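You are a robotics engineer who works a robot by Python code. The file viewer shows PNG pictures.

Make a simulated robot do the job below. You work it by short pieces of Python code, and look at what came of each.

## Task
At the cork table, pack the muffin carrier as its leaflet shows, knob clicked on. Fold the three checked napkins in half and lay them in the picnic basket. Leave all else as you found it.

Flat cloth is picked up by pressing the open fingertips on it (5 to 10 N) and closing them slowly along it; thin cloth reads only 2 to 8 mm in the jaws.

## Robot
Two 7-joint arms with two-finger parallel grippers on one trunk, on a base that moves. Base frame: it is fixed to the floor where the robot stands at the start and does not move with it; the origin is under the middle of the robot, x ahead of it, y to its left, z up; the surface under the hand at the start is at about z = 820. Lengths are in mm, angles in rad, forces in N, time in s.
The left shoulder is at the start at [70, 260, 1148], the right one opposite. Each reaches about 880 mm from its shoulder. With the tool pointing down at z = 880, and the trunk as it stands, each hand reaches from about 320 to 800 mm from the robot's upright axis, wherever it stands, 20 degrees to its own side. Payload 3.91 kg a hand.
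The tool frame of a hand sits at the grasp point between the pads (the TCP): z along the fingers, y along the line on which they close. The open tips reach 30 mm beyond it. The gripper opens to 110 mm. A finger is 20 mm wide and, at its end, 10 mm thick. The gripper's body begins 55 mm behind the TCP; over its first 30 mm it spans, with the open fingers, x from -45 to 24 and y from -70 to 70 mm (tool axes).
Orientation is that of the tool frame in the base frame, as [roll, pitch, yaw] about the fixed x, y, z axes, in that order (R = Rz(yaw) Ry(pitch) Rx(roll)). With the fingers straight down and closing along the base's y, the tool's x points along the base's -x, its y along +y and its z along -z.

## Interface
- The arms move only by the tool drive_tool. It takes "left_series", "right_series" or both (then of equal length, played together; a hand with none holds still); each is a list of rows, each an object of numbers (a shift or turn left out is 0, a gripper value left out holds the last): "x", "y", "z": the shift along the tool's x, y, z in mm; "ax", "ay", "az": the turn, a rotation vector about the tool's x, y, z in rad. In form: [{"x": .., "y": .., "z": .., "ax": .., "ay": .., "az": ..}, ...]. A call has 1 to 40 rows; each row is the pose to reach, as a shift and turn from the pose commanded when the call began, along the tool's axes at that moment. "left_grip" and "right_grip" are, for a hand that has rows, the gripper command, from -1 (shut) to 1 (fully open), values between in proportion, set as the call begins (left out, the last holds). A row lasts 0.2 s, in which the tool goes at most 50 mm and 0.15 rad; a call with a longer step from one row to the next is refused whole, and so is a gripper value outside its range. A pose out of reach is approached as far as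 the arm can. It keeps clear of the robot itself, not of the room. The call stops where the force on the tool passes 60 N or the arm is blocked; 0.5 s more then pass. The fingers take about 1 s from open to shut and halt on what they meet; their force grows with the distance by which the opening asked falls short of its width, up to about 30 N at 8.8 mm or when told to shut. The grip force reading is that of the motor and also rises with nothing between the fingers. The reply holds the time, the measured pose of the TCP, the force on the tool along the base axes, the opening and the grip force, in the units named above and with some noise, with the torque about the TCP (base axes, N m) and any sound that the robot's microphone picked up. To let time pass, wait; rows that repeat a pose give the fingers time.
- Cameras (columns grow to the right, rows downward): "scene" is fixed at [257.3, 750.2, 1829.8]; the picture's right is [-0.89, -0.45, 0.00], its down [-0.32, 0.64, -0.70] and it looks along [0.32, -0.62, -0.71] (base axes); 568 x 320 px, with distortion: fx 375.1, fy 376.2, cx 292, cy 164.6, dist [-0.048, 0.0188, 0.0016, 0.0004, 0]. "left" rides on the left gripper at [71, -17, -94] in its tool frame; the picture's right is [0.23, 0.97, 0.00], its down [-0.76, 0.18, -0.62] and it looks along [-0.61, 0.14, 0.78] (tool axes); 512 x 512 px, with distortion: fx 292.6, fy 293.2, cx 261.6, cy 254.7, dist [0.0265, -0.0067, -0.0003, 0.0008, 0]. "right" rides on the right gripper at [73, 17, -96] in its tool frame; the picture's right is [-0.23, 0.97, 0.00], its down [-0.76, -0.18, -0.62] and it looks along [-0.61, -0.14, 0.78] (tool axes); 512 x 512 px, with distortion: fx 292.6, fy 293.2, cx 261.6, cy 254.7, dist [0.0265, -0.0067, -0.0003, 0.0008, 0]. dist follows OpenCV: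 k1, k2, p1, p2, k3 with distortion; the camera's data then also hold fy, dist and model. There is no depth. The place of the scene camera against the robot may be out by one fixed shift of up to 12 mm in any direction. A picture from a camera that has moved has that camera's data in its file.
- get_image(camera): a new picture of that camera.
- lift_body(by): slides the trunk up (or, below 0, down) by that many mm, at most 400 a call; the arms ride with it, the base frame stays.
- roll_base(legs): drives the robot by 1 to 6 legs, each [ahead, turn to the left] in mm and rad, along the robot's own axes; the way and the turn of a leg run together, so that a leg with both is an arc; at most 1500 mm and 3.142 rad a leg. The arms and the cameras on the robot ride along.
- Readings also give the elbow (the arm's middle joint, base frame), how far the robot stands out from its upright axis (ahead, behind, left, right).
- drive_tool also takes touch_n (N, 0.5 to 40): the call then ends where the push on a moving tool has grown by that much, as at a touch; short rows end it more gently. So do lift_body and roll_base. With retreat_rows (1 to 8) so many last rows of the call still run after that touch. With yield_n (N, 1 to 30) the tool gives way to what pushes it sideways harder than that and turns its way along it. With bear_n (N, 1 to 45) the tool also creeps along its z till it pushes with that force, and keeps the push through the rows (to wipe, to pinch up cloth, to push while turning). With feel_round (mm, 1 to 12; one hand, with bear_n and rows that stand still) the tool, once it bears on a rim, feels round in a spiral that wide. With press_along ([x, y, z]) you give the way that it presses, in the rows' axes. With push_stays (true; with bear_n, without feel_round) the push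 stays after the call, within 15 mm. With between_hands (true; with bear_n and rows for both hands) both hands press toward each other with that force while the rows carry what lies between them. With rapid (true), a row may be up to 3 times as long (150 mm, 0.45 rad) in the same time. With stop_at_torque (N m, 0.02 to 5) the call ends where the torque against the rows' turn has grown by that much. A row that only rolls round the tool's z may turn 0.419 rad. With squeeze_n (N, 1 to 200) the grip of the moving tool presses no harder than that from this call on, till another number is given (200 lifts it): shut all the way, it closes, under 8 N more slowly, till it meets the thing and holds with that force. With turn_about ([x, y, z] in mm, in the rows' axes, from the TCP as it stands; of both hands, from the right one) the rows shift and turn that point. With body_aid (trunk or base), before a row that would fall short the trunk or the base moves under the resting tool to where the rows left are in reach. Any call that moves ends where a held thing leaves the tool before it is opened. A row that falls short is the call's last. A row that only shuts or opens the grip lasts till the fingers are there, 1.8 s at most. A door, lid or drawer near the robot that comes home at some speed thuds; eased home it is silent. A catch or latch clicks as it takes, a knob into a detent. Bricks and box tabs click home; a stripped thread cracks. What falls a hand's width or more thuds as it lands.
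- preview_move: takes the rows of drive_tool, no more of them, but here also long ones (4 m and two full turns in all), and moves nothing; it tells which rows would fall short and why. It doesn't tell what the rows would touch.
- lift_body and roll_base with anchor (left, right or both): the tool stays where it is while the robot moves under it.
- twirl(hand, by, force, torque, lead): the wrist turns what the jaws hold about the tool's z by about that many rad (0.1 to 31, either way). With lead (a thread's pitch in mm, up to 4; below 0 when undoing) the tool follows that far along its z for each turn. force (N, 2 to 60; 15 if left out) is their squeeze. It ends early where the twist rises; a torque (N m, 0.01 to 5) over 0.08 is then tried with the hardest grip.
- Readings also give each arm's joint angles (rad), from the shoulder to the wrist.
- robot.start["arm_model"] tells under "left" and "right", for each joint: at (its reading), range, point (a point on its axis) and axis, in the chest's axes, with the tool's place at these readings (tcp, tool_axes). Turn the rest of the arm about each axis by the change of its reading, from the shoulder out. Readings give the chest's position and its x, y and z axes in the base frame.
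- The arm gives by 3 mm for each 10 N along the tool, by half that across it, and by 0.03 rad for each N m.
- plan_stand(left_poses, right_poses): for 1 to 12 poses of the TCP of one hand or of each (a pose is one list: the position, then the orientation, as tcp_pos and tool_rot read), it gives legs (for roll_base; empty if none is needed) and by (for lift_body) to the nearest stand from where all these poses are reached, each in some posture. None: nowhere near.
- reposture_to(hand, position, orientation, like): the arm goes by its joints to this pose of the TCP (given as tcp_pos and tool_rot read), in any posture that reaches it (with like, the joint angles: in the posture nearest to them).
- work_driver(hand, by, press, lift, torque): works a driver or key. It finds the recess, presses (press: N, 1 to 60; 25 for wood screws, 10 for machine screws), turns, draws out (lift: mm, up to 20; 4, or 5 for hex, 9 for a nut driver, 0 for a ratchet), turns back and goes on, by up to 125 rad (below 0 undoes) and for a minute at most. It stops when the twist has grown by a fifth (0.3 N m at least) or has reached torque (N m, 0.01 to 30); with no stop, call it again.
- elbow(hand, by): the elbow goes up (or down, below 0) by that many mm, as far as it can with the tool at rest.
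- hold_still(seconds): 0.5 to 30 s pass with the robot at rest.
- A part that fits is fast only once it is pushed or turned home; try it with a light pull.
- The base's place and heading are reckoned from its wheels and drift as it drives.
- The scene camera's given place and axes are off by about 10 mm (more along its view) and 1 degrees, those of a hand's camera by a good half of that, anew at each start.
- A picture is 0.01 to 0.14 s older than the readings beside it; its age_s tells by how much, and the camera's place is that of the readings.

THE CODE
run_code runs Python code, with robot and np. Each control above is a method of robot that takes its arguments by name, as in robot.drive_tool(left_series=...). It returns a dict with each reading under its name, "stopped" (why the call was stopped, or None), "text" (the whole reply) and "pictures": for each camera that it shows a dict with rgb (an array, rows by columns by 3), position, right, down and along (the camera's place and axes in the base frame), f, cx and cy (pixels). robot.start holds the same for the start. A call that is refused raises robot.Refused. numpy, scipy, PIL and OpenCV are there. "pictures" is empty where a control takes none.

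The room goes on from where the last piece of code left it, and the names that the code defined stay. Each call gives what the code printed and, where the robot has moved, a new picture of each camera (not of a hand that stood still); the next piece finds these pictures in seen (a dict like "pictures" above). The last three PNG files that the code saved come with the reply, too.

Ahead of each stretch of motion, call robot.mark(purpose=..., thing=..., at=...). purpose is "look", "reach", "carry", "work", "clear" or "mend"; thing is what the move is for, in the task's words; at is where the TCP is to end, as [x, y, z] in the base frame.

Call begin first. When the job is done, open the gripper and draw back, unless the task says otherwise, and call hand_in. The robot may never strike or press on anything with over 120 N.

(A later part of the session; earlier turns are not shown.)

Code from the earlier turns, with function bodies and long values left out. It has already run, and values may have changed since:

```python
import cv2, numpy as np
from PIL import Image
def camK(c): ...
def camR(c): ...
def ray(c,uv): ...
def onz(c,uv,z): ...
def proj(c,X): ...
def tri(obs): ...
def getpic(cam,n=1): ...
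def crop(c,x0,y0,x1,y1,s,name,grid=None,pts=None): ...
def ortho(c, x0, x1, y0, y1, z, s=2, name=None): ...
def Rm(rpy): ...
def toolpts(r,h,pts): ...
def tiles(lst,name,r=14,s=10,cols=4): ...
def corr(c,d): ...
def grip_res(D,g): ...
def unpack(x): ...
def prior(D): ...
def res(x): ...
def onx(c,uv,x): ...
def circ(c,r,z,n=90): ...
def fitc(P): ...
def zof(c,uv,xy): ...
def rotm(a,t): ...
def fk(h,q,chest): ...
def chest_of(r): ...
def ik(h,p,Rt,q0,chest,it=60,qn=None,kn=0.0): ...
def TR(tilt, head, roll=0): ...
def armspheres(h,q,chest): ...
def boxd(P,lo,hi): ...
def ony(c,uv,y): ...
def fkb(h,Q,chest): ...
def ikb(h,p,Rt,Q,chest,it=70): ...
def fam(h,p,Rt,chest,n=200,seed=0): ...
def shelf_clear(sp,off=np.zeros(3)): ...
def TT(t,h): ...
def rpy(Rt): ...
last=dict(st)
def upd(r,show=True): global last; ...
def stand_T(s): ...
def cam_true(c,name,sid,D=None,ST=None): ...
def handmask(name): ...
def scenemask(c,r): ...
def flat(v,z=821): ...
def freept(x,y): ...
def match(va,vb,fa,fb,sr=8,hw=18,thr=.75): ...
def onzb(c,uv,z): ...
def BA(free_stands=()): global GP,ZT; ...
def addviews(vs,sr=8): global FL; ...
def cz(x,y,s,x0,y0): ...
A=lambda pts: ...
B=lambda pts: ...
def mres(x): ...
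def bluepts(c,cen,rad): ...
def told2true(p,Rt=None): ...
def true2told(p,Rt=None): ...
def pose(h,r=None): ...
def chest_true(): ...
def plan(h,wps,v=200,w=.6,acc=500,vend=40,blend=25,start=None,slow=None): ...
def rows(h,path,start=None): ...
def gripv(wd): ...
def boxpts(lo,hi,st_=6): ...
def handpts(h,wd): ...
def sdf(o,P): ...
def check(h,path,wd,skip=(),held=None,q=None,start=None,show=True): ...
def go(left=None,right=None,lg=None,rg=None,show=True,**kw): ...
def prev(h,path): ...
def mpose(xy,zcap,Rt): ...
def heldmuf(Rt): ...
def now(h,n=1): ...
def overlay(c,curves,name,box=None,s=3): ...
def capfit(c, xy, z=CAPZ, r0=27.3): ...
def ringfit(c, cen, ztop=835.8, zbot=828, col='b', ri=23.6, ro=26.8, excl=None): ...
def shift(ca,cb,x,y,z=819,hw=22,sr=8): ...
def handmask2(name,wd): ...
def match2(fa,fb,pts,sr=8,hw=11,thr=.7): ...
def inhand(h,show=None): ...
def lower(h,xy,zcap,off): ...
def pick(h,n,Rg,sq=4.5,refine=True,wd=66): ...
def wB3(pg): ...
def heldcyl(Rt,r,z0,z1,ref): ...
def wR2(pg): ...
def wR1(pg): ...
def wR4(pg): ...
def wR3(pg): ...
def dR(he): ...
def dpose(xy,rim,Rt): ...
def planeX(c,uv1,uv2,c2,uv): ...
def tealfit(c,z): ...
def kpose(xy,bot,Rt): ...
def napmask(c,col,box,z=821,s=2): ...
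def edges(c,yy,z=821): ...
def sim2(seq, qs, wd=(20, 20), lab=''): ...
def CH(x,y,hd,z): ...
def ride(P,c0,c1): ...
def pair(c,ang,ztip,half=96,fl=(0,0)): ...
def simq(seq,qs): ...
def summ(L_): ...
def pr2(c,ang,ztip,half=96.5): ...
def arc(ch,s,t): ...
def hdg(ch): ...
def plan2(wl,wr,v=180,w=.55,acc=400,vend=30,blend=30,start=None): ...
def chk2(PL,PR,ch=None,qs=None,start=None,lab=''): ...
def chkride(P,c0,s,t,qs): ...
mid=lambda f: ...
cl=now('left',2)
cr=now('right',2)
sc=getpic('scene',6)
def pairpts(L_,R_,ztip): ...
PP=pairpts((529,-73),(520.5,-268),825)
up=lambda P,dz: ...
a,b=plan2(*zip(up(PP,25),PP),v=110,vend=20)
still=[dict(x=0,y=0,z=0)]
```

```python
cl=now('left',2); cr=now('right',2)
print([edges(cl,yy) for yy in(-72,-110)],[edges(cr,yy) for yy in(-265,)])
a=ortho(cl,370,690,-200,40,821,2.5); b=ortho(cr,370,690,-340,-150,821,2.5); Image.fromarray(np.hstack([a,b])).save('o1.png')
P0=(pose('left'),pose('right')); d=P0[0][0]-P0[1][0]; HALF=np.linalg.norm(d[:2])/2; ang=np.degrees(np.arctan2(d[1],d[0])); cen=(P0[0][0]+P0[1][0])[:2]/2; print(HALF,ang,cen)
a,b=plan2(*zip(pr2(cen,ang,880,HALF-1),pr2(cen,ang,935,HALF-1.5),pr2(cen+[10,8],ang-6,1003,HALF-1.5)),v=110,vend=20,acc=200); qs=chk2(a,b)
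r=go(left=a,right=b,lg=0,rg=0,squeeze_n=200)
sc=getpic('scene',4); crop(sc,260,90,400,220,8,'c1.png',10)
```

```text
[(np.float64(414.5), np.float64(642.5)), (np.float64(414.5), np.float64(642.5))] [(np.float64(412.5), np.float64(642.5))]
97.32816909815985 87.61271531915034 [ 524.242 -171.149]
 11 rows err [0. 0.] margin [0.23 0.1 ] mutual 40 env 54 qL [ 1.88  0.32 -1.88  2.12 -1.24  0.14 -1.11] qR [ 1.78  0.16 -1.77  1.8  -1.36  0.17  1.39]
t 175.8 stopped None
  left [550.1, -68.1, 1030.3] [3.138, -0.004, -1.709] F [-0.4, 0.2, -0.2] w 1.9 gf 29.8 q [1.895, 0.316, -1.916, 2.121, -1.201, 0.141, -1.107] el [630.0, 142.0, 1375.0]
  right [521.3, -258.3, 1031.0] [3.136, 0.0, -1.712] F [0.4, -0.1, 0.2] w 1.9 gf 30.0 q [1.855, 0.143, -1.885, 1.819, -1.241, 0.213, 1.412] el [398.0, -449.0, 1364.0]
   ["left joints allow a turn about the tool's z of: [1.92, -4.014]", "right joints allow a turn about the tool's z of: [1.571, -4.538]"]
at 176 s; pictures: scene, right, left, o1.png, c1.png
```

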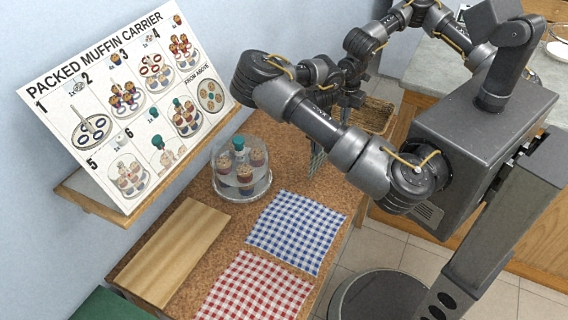

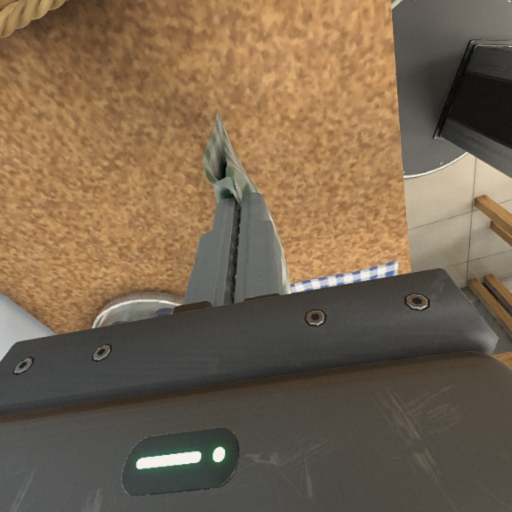

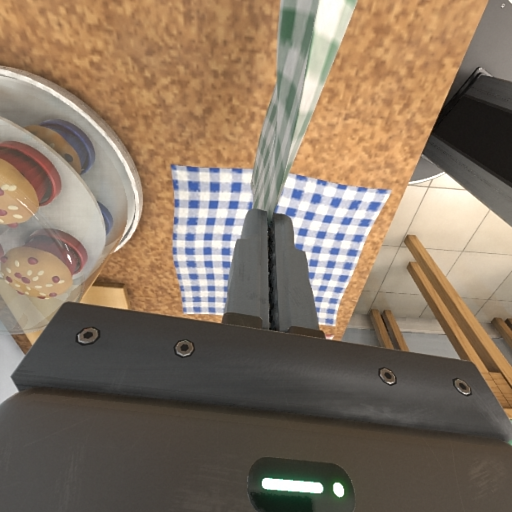

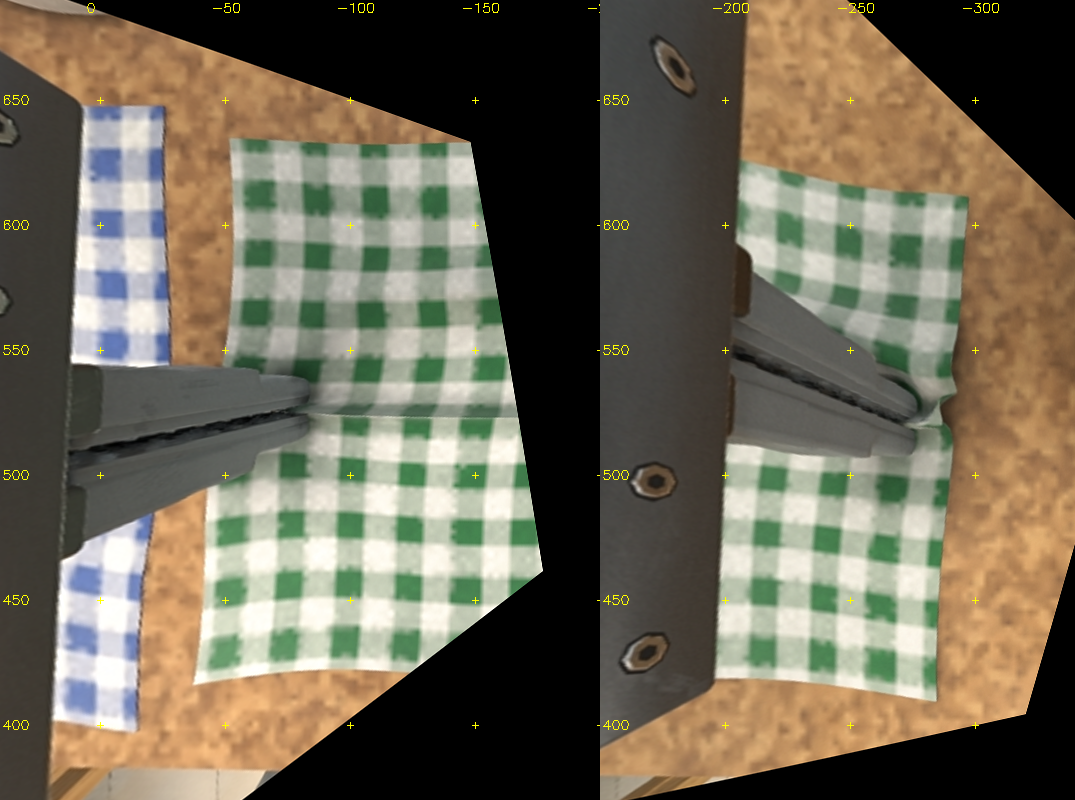

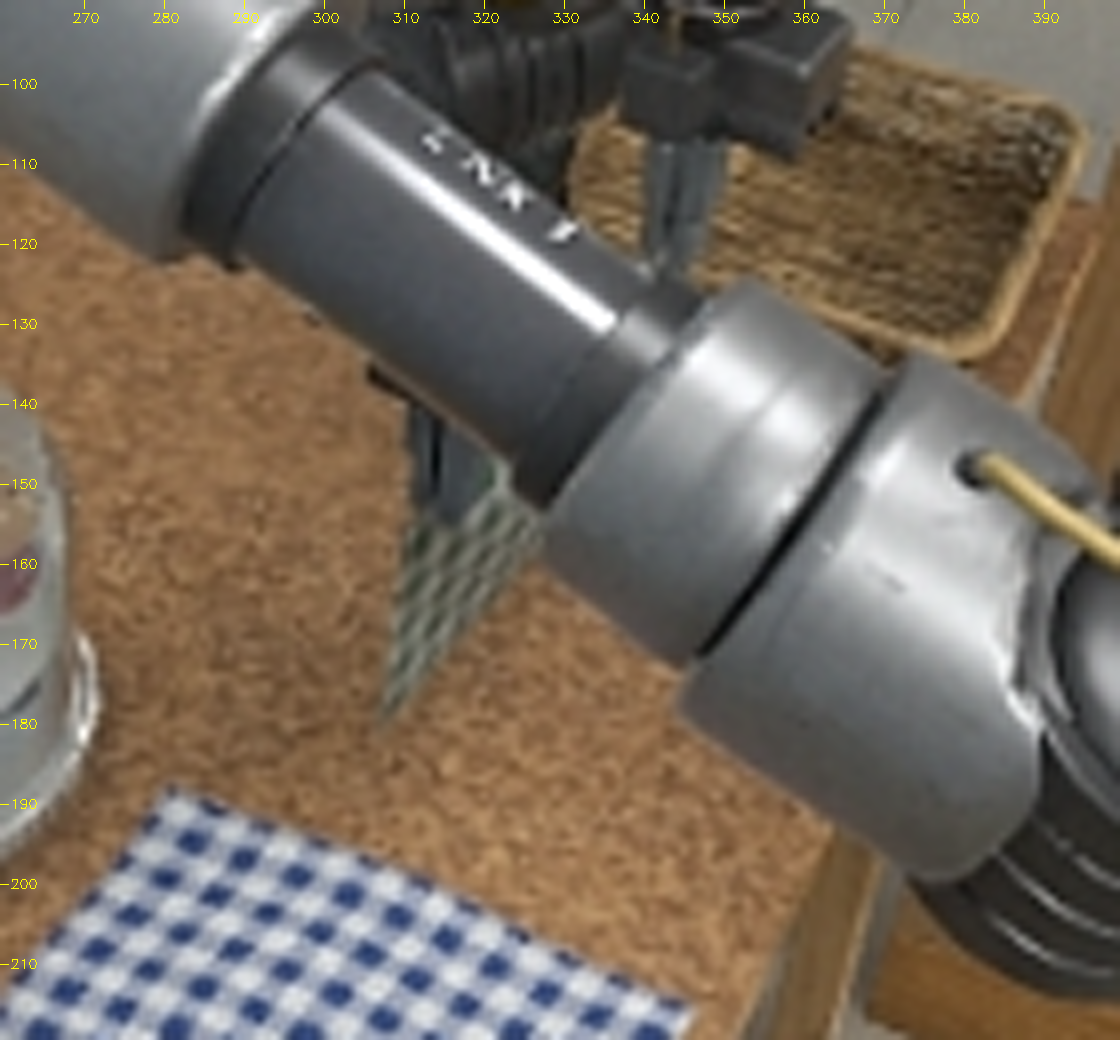

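```python
e=chkride((pose('left'),pose('right')),chest_true(),128,-.61,(last['left_joint angles'],last['right_joint angles']))
robot.mark(purpose='carry',thing='green checked napkin',at=[464,-520,862])
r=upd(robot.roll_base(legs=[[128,-.61]])); print(last['chest position'],last['robot x, y, heading'])
cl=now('left',2); cr=now('right',2)
a=ortho(cl,360,780,-640,-330,884,2.2); b=ortho(cr,360,780,-640,-330,884,2.2); Image.fromarray(np.hstack([a,b])).save('o1.png')
a=ortho(cl,360,780,-640,-330,826,2.2); b=ortho(cr,360,780,-640,-330,826,2.2); Image.fromarray(np.hstack([a,b])).save('o2.png')
```

```text
ride err [0. 0.] margin [0.27 0.23] mutual 41 env 87 to [ 201.  -99. 1267.] -1.01 [ 537. -395. 1030.] [ 404. -535. 1031.]
t 178.4 stopped None
  left [539.6, -388.4, 1029.7] [3.133, 0.002, -2.313] F [-0.5, 0.2, -0.1] w 1.9 gf 30.1 q [1.894, 0.312, -1.916, 2.112, -1.204, 0.148, -1.119] el [722.0, -259.0, 1374.0]
  right [408.6, -529.3, 1030.2] [3.138, 0.0, -2.311] F [0.4, -0.3, 0.1] w 1.9 gf 30.5 q [1.855, 0.145, -1.885, 1.819, -1.241, 0.209, 1.414] el [199.0, -617.0, 1364.0]
[199.4, -96.7, 1267.2] [197.5, -96.4, -0.993]
at 179 s; pictures: scene, right, left, o1.png, o2.png
```

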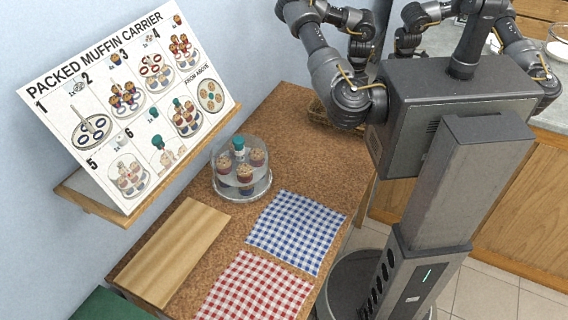

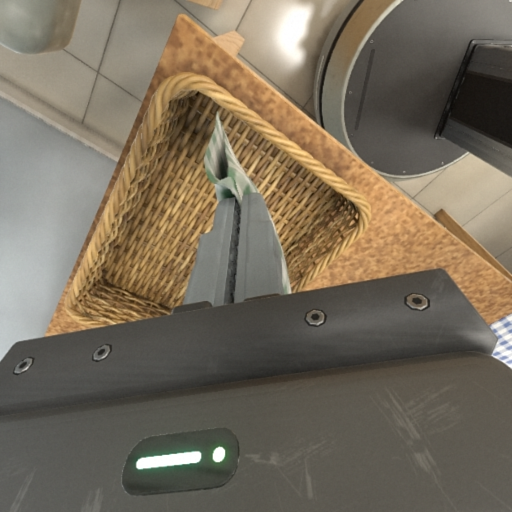

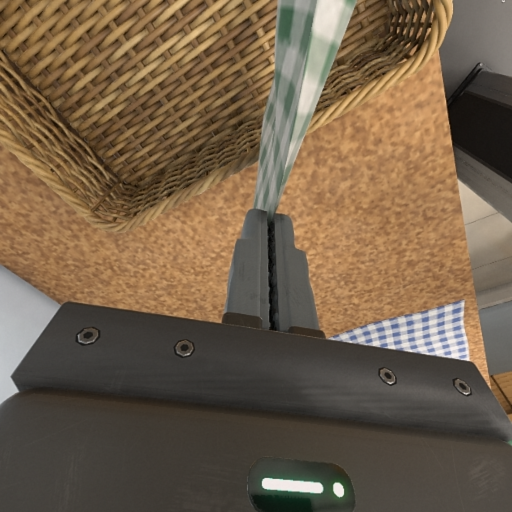

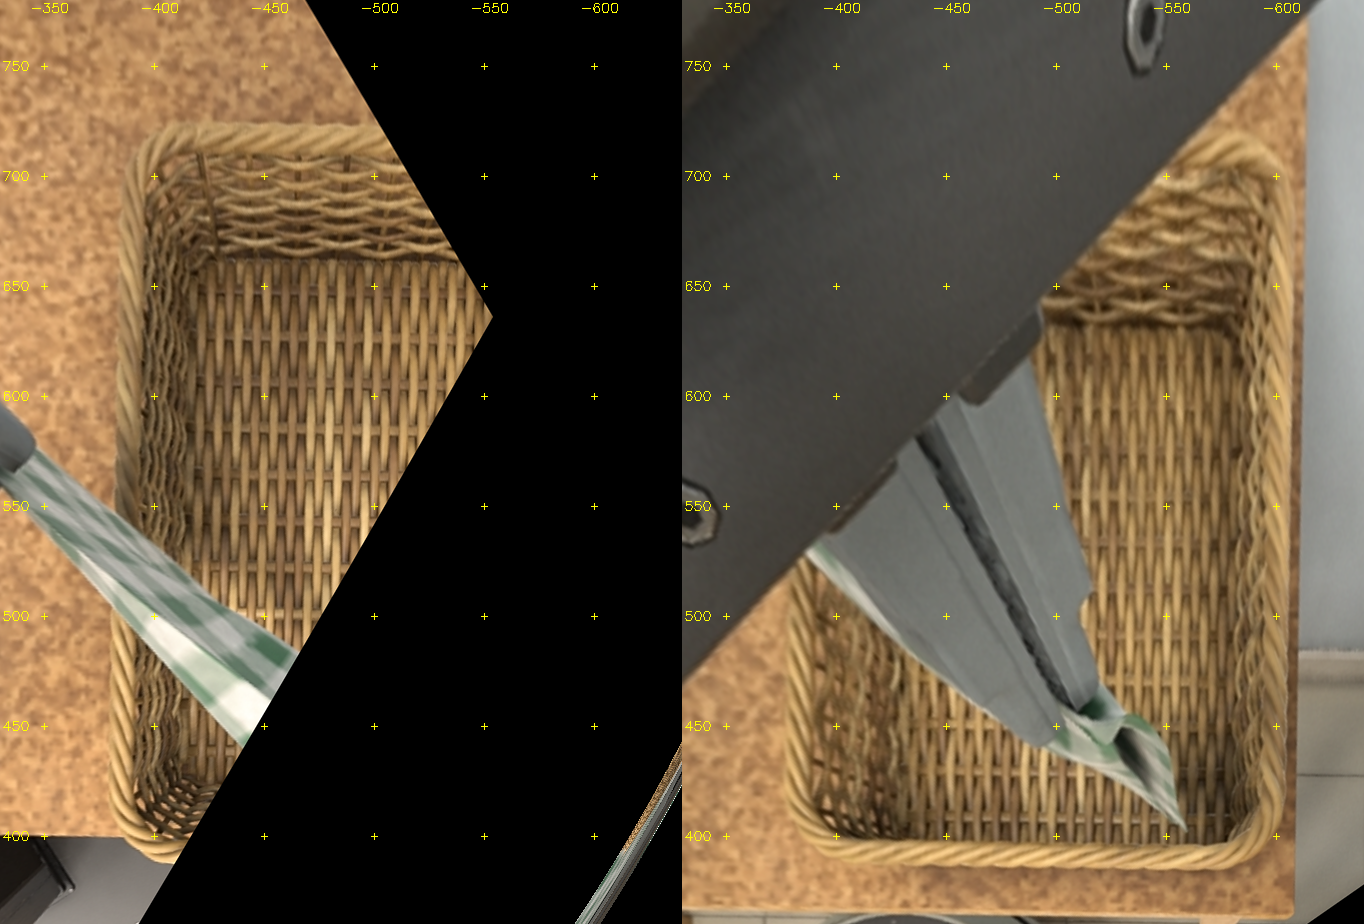

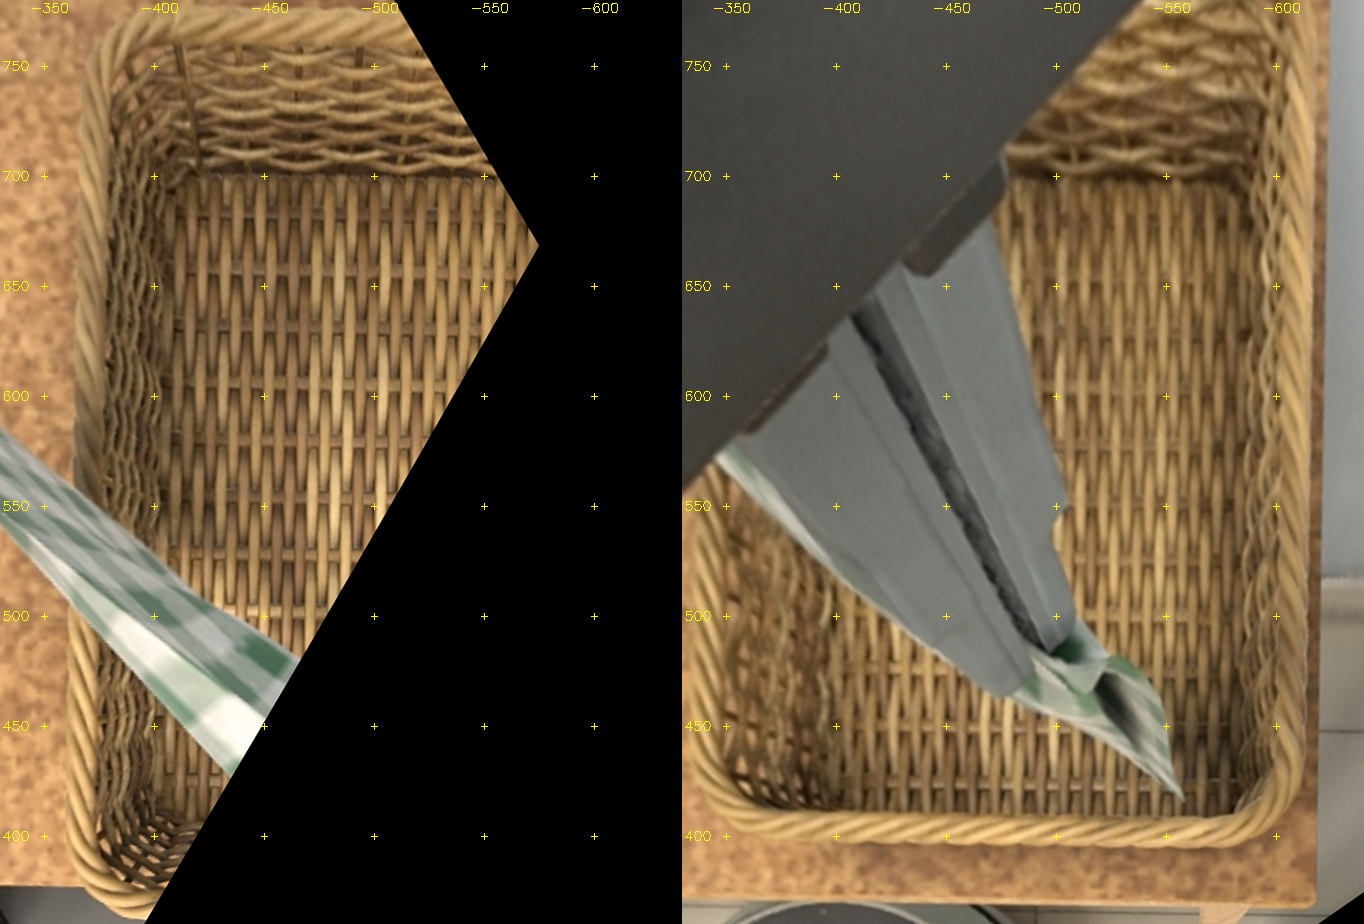

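```python
print(last.keys())
print(pose('left'),pose('right'))
from PIL import Image
cs=[robot.get_image(camera=n) for n in ('scene','left','right')]
print([type(c) for c in cs], cs[0].keys())
```

```text
dict_keys(['stopped', 'text', 't', 'left_tcp_pos', 'left_tool_rot', 'left_ft_force', 'left_torque', 'left_grip_width', 'left_grasp_force', 'left_joint angles', 'left_elbow', 'right_tcp_pos', 'right_tool_rot', 'right_ft_force', 'right_torque', 'right_grip_width', 'right_grasp_force', 'right_joint angles', 'right_elbow', 'trunk travel left (down, up)', 'robot x, y, heading', 'stands out', 'chest position', 'chest axes', 'pictures', 'arm_model', "right joints allow a turn about the tool's z of", 'stopped in row 3 (right hand)', 'left_mean force', 'right_mean force', "left joints allow a turn about the tool's z of", 'stopped in row 3 (left hand)', 'stopped in row 2 (right hand)', 'stopped in row 8 (right hand)', 'stopped in row 7 (right hand)', 'heard'])
(array([ 538.597, -388.422, 1029.7  ]), array([[-0.677, -0.736, -0.005],
       [-0.736,  0.677,  0.007],
       [-0.002,  0.009, -1.   ]])) (array([ 407.374, -529.114, 1030.2  ]), array([[-0.676, -0.737, -0.003],
       [-0.737,  0.676,  0.002],
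       [ 0.   ,  0.004, -1.   ]]))
[<class 'dict'>, <class 'dict'>, <class 'dict'>] dict_keys(['stopped', 'text', 'taken', 'pictures'])
at 179 s; pictures: none, as the robot has not moved
```

```python
S_=getpic('scene',3); Lc=now('left',2); Rc=now('right',2)
crop(S_,0,0,568,320,2,'s.png',50)
Image.fromarray(np.hstack([Lc['rgb'],Rc['rgb']])).save('h.png')
a,b=plan2(*zip(pr2((530,-365),12,1000,95),pr2((555,-360),0,950,95),pr2((555,-470),0,900,95),pr2((555,-520),0,832,95)))
chk2(a,b)
for p in pr2((555,-520),0,832,95): print(p)
```

```text
16 rows err [0. 0.] margin [0.26 0.16] mutual 31 env 113 qL [ 1.56  0.14 -2.17  1.17 -1.    0.21 -2.62] qR [ 1.52 -0.05 -2.04  1.42 -1.1   0.02  2.06]
(array([ 650., -520.,  862.]), array([[-1.,  0.,  0.],
       [ 0.,  1.,  0.],
       [ 0.,  0., -1.]]))
(array([ 460., -520.,  862.]), array([[-1.,  0.,  0.],
       [ 0.,  1.,  0.],
       [ 0.,  0., -1.]]))
at 179 s; pictures: s.png, h.png
```

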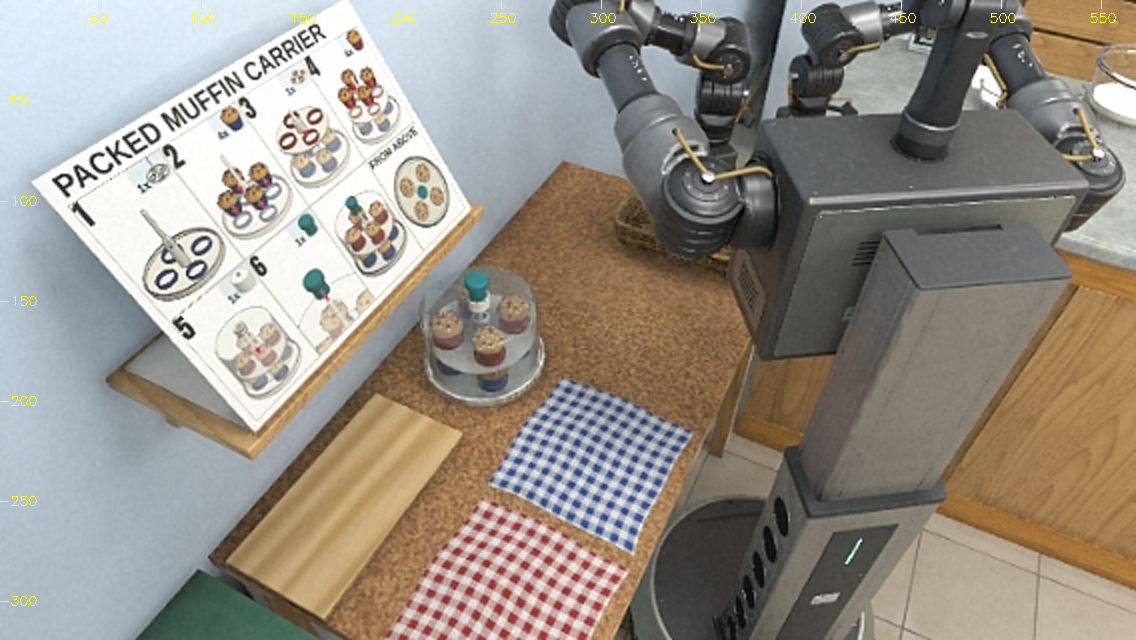

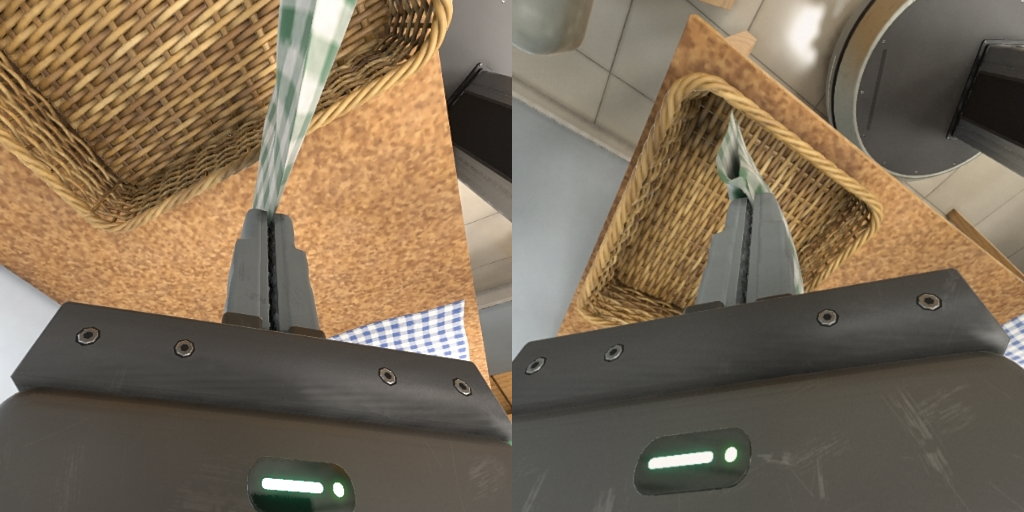

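```python
robot.mark(purpose='carry',thing='green checked napkin into the picnic basket',at=[650,-522,864])
a,b=plan2(*zip(pr2((530,-368),12,1000,95),pr2((555,-362),0,955,95),pr2((555,-465),0,905,95),pr2((555,-522),0,834,95)),v=150,vend=20,acc=300)
r=go(left=a,right=b)
```

```text
t 183.2 stopped None
  left [651.1, -521.6, 864.3] [3.14, 0.0, -3.138] F [-1.1, 0.4, 0.1] w 1.9 gf 29.8 q [1.559, 0.134, -2.168, 1.159, -1.009, 0.218, -2.627] el [683.0, -315.0, 1245.0]
  right [460.8, -521.6, 864.5] [3.141, 0.003, -3.135] F [1.1, -0.1, 0.7] w 1.9 gf 30.0 q [1.566, -0.058, -2.108, 1.443, -1.033, 0.056, 2.091] el [266.0, -585.0, 1248.0]
   ["left joints allow a turn about the tool's z of: [0.524, -5.934]", "right joints allow a turn about the tool's z of: [1.047, -5.236]"]
at 183 s; pictures: scene, right, left
```

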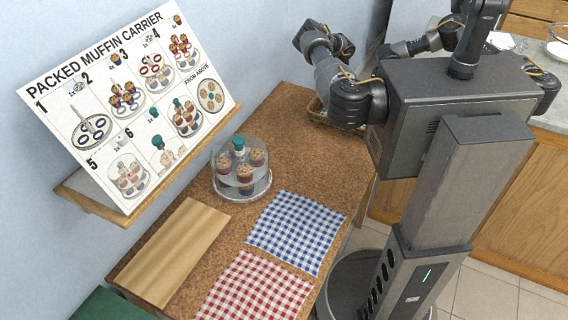

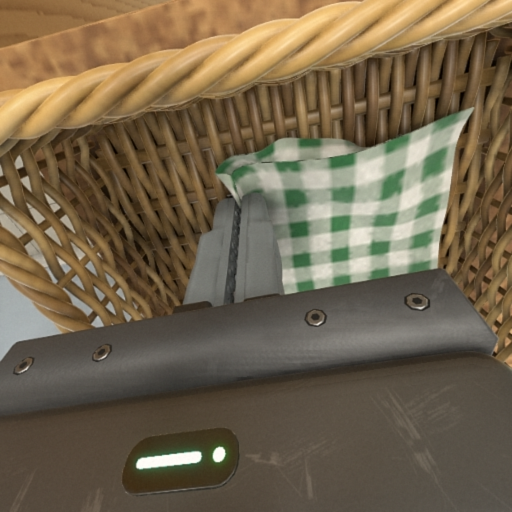

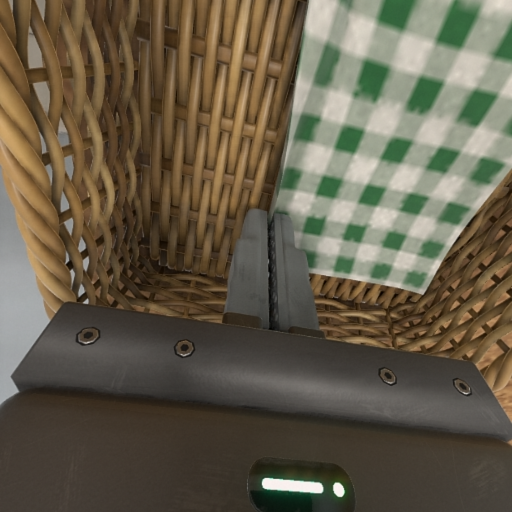

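```python
Lc=now('left',3); Rc=now('right',3)
crop(Rc,180,60,512,320,3,'r.png',50)
crop(Lc,200,0,512,340,3,'l.png',50)
o1=ortho(Lc,380,730,-610,-370,828,2.5); o2=ortho(Rc,380,730,-610,-370,828,2.5)
Image.fromarray(np.hstack([o1,o2])).save('o.png')
print(onz(Rc,(473,108),828),onz(Rc,(473,108),845),onz(Lc,(422,293),828),onz(Lc,(422,293),845))
```

```text
[ 437.271 -409.651  828.   ] [ 431.152 -420.165  845.   ] [ 684.273 -405.924  828.   ] [ 670.125 -422.432  845.   ]
at 183 s; pictures: r.png, l.png, o.png
```

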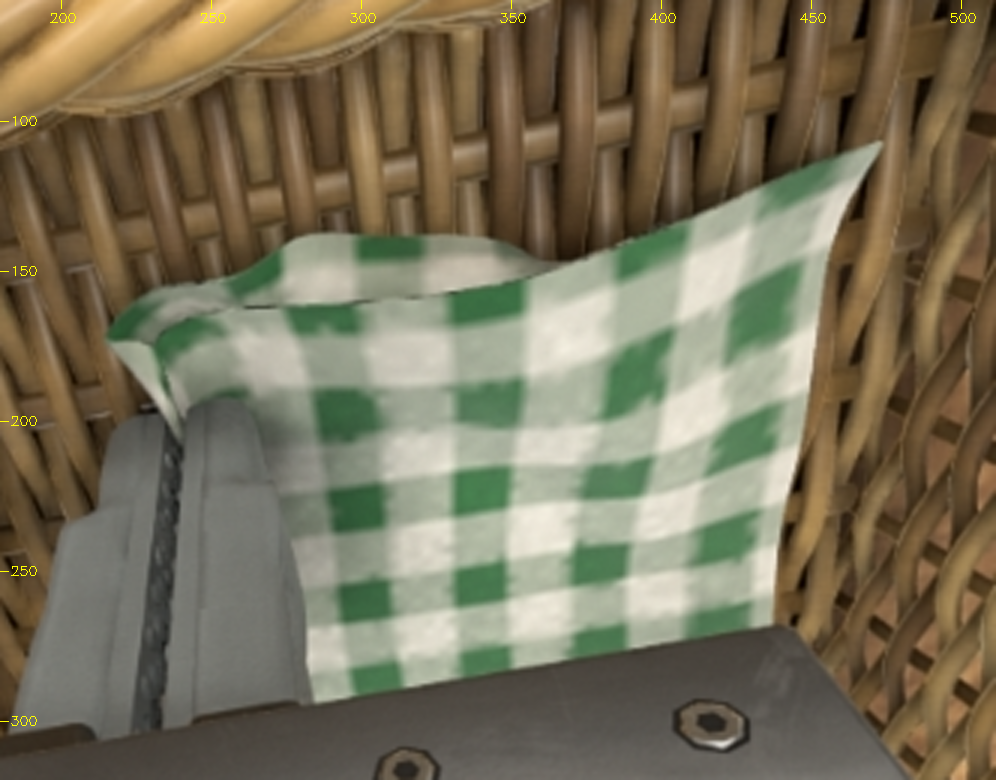

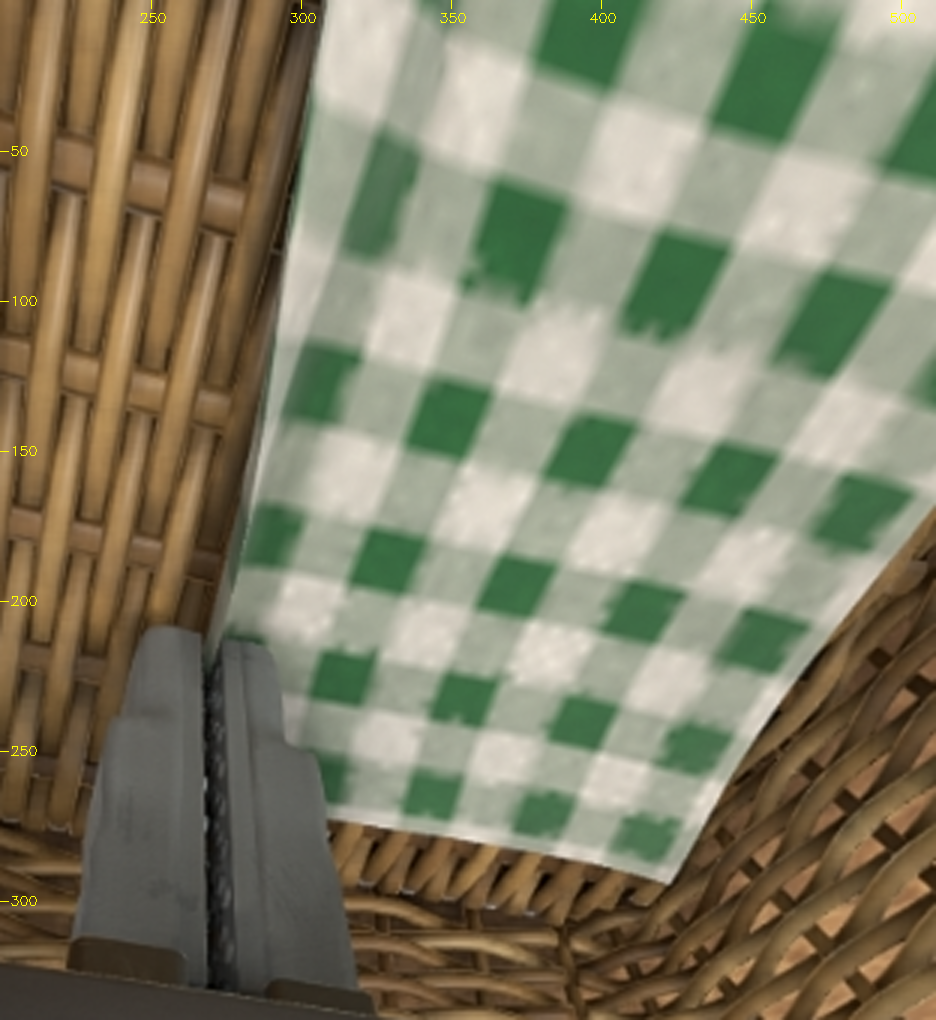

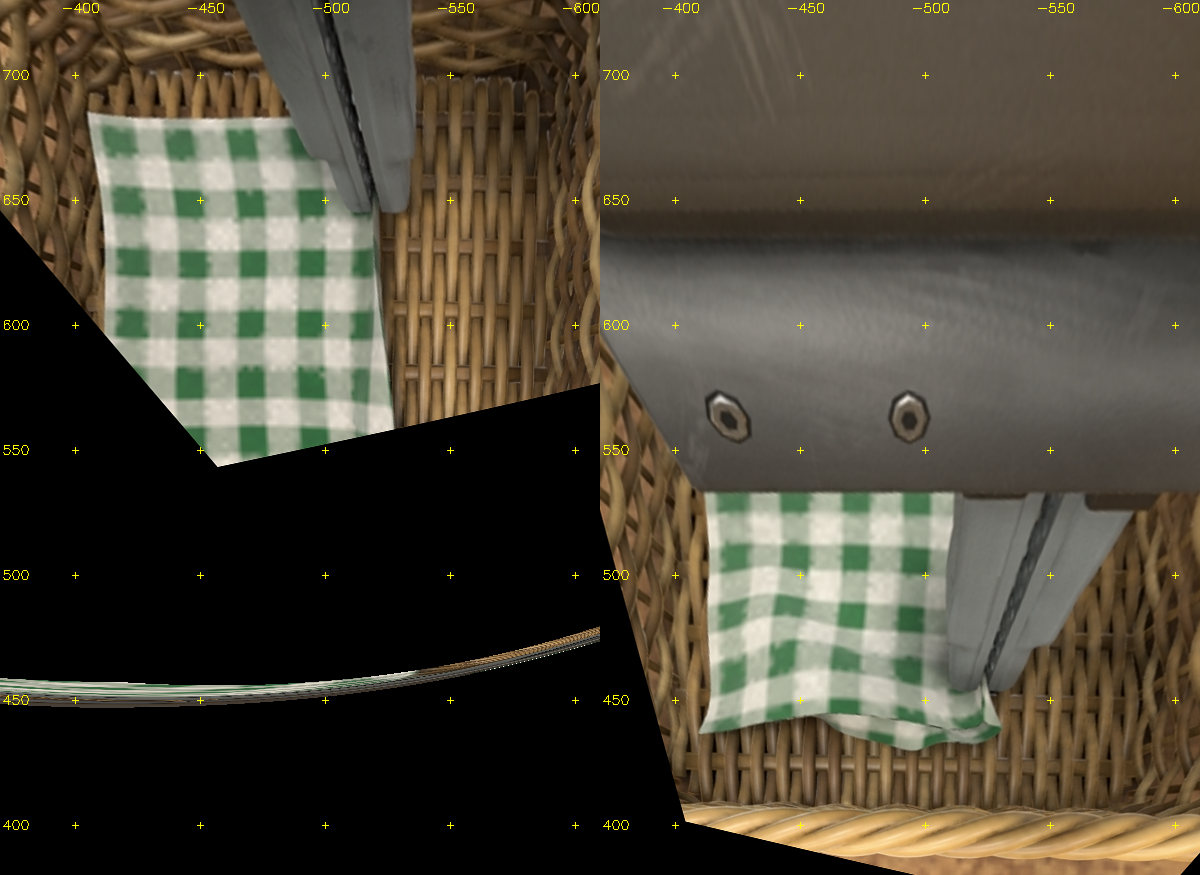

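```python
robot.mark(purpose='carry',thing='green checked napkin into the picnic basket',at=[650,-550,864])
a,b=plan2(*zip(pr2((555,-550),0,834,96)),v=70,vend=20,acc=200)
r=go(left=a,right=b)
Lc=now('left',3); Rc=now('right',3)
crop(Rc,180,60,512,320,3,'r.png',50)
o1=ortho(Lc,380,730,-610,-370,828,2.5); o2=ortho(Rc,380,730,-610,-370,828,2.5)
Image.fromarray(np.hstack([o1,o2])).save('o.png')
```

```text
t 184.4 stopped None
  left [651.4, -549.0, 864.4] [-3.138, 0.002, 3.136] F [-1.3, 0.5, 0.1] w 1.9 gf 29.5 q [1.543, 0.051, -2.199, 0.991, -1.005, 0.3, -2.688] el [658.0, -332.0, 1237.0]
  right [460.3, -550.3, 864.2] [-3.138, -0.003, -3.142] F [1.1, -0.2, 1.3] w 1.9 gf 30.3 q [1.566, -0.04, -2.124, 1.37, -1.03, 0.099, 2.019] el [261.0, -590.0, 1248.0]
   ["left joints allow a turn about the tool's z of: [0.524, -6.109]", "right joints allow a turn about the tool's z of: [1.222, -5.236]"]
at 184 s; pictures: scene, right, left, r.png, o.png
```

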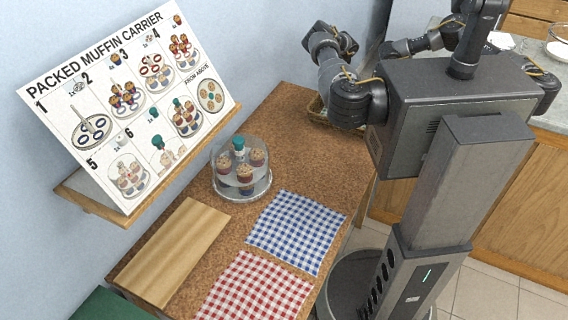

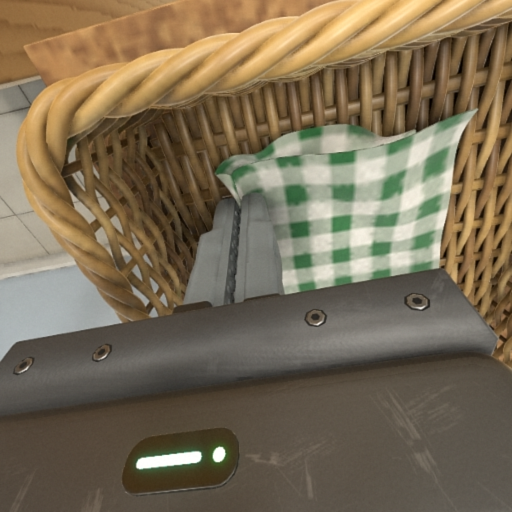

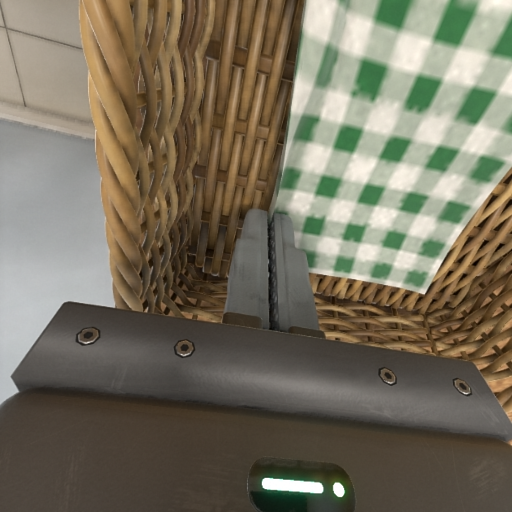

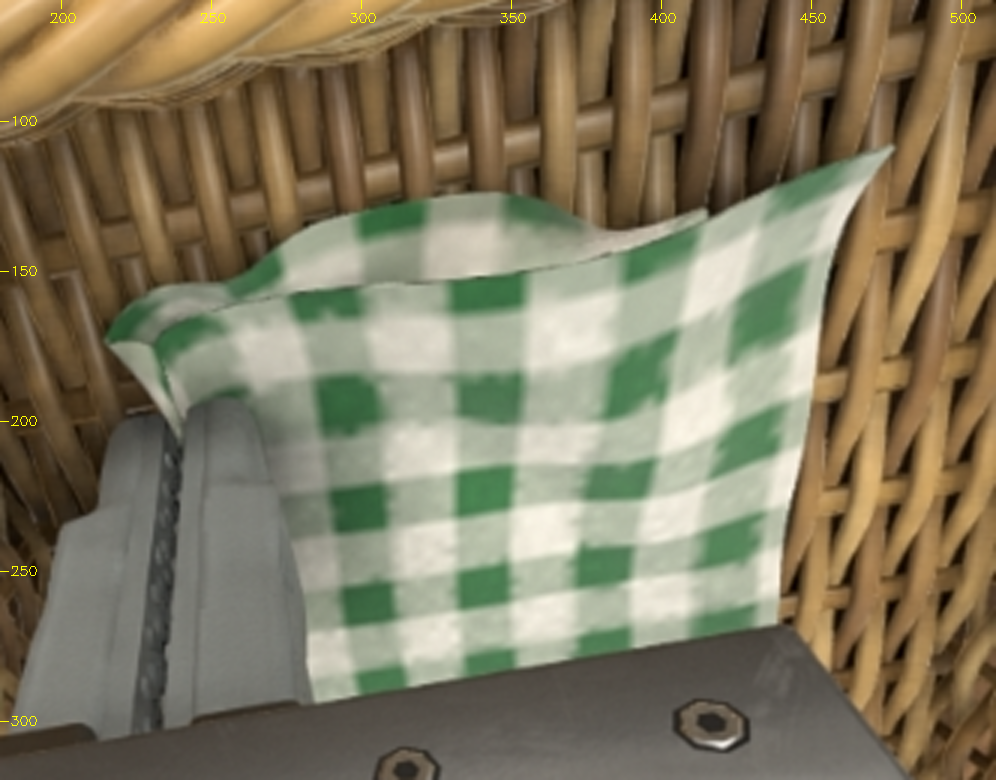

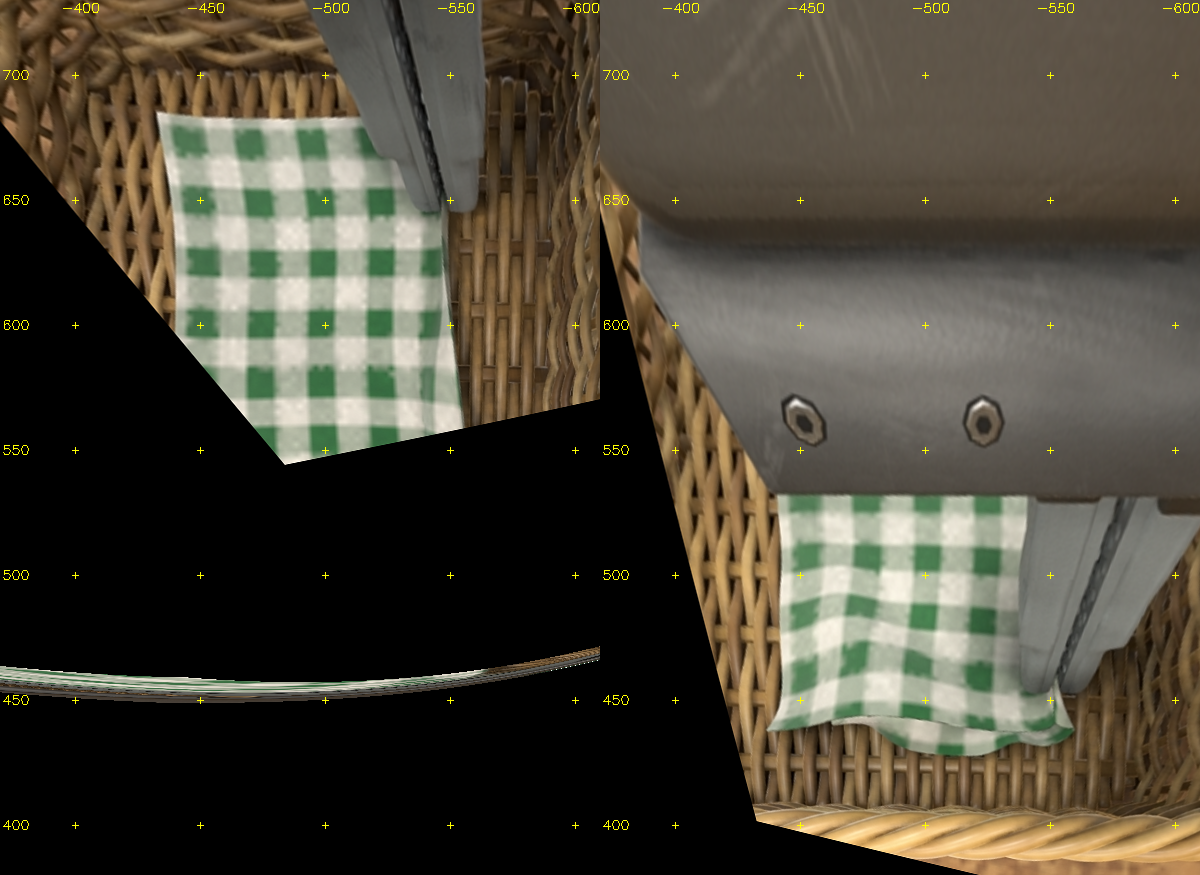

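```python
Rc=now('right',8)
crop(Rc,280,95,490,200,6,'r.png',20)
ortho(Rc,410,540,-580,-420,828,7,'o.png')
Lc=now('left',8)
crop(Lc,270,100,512,320,5,'l.png',20)
print(Rc['position'],Lc['position'])
```

```text
[ 386.445 -525.604  970.521] [ 567.174 -568.195  968.485]
at 184 s; pictures: r.png, o.png, l.png
```

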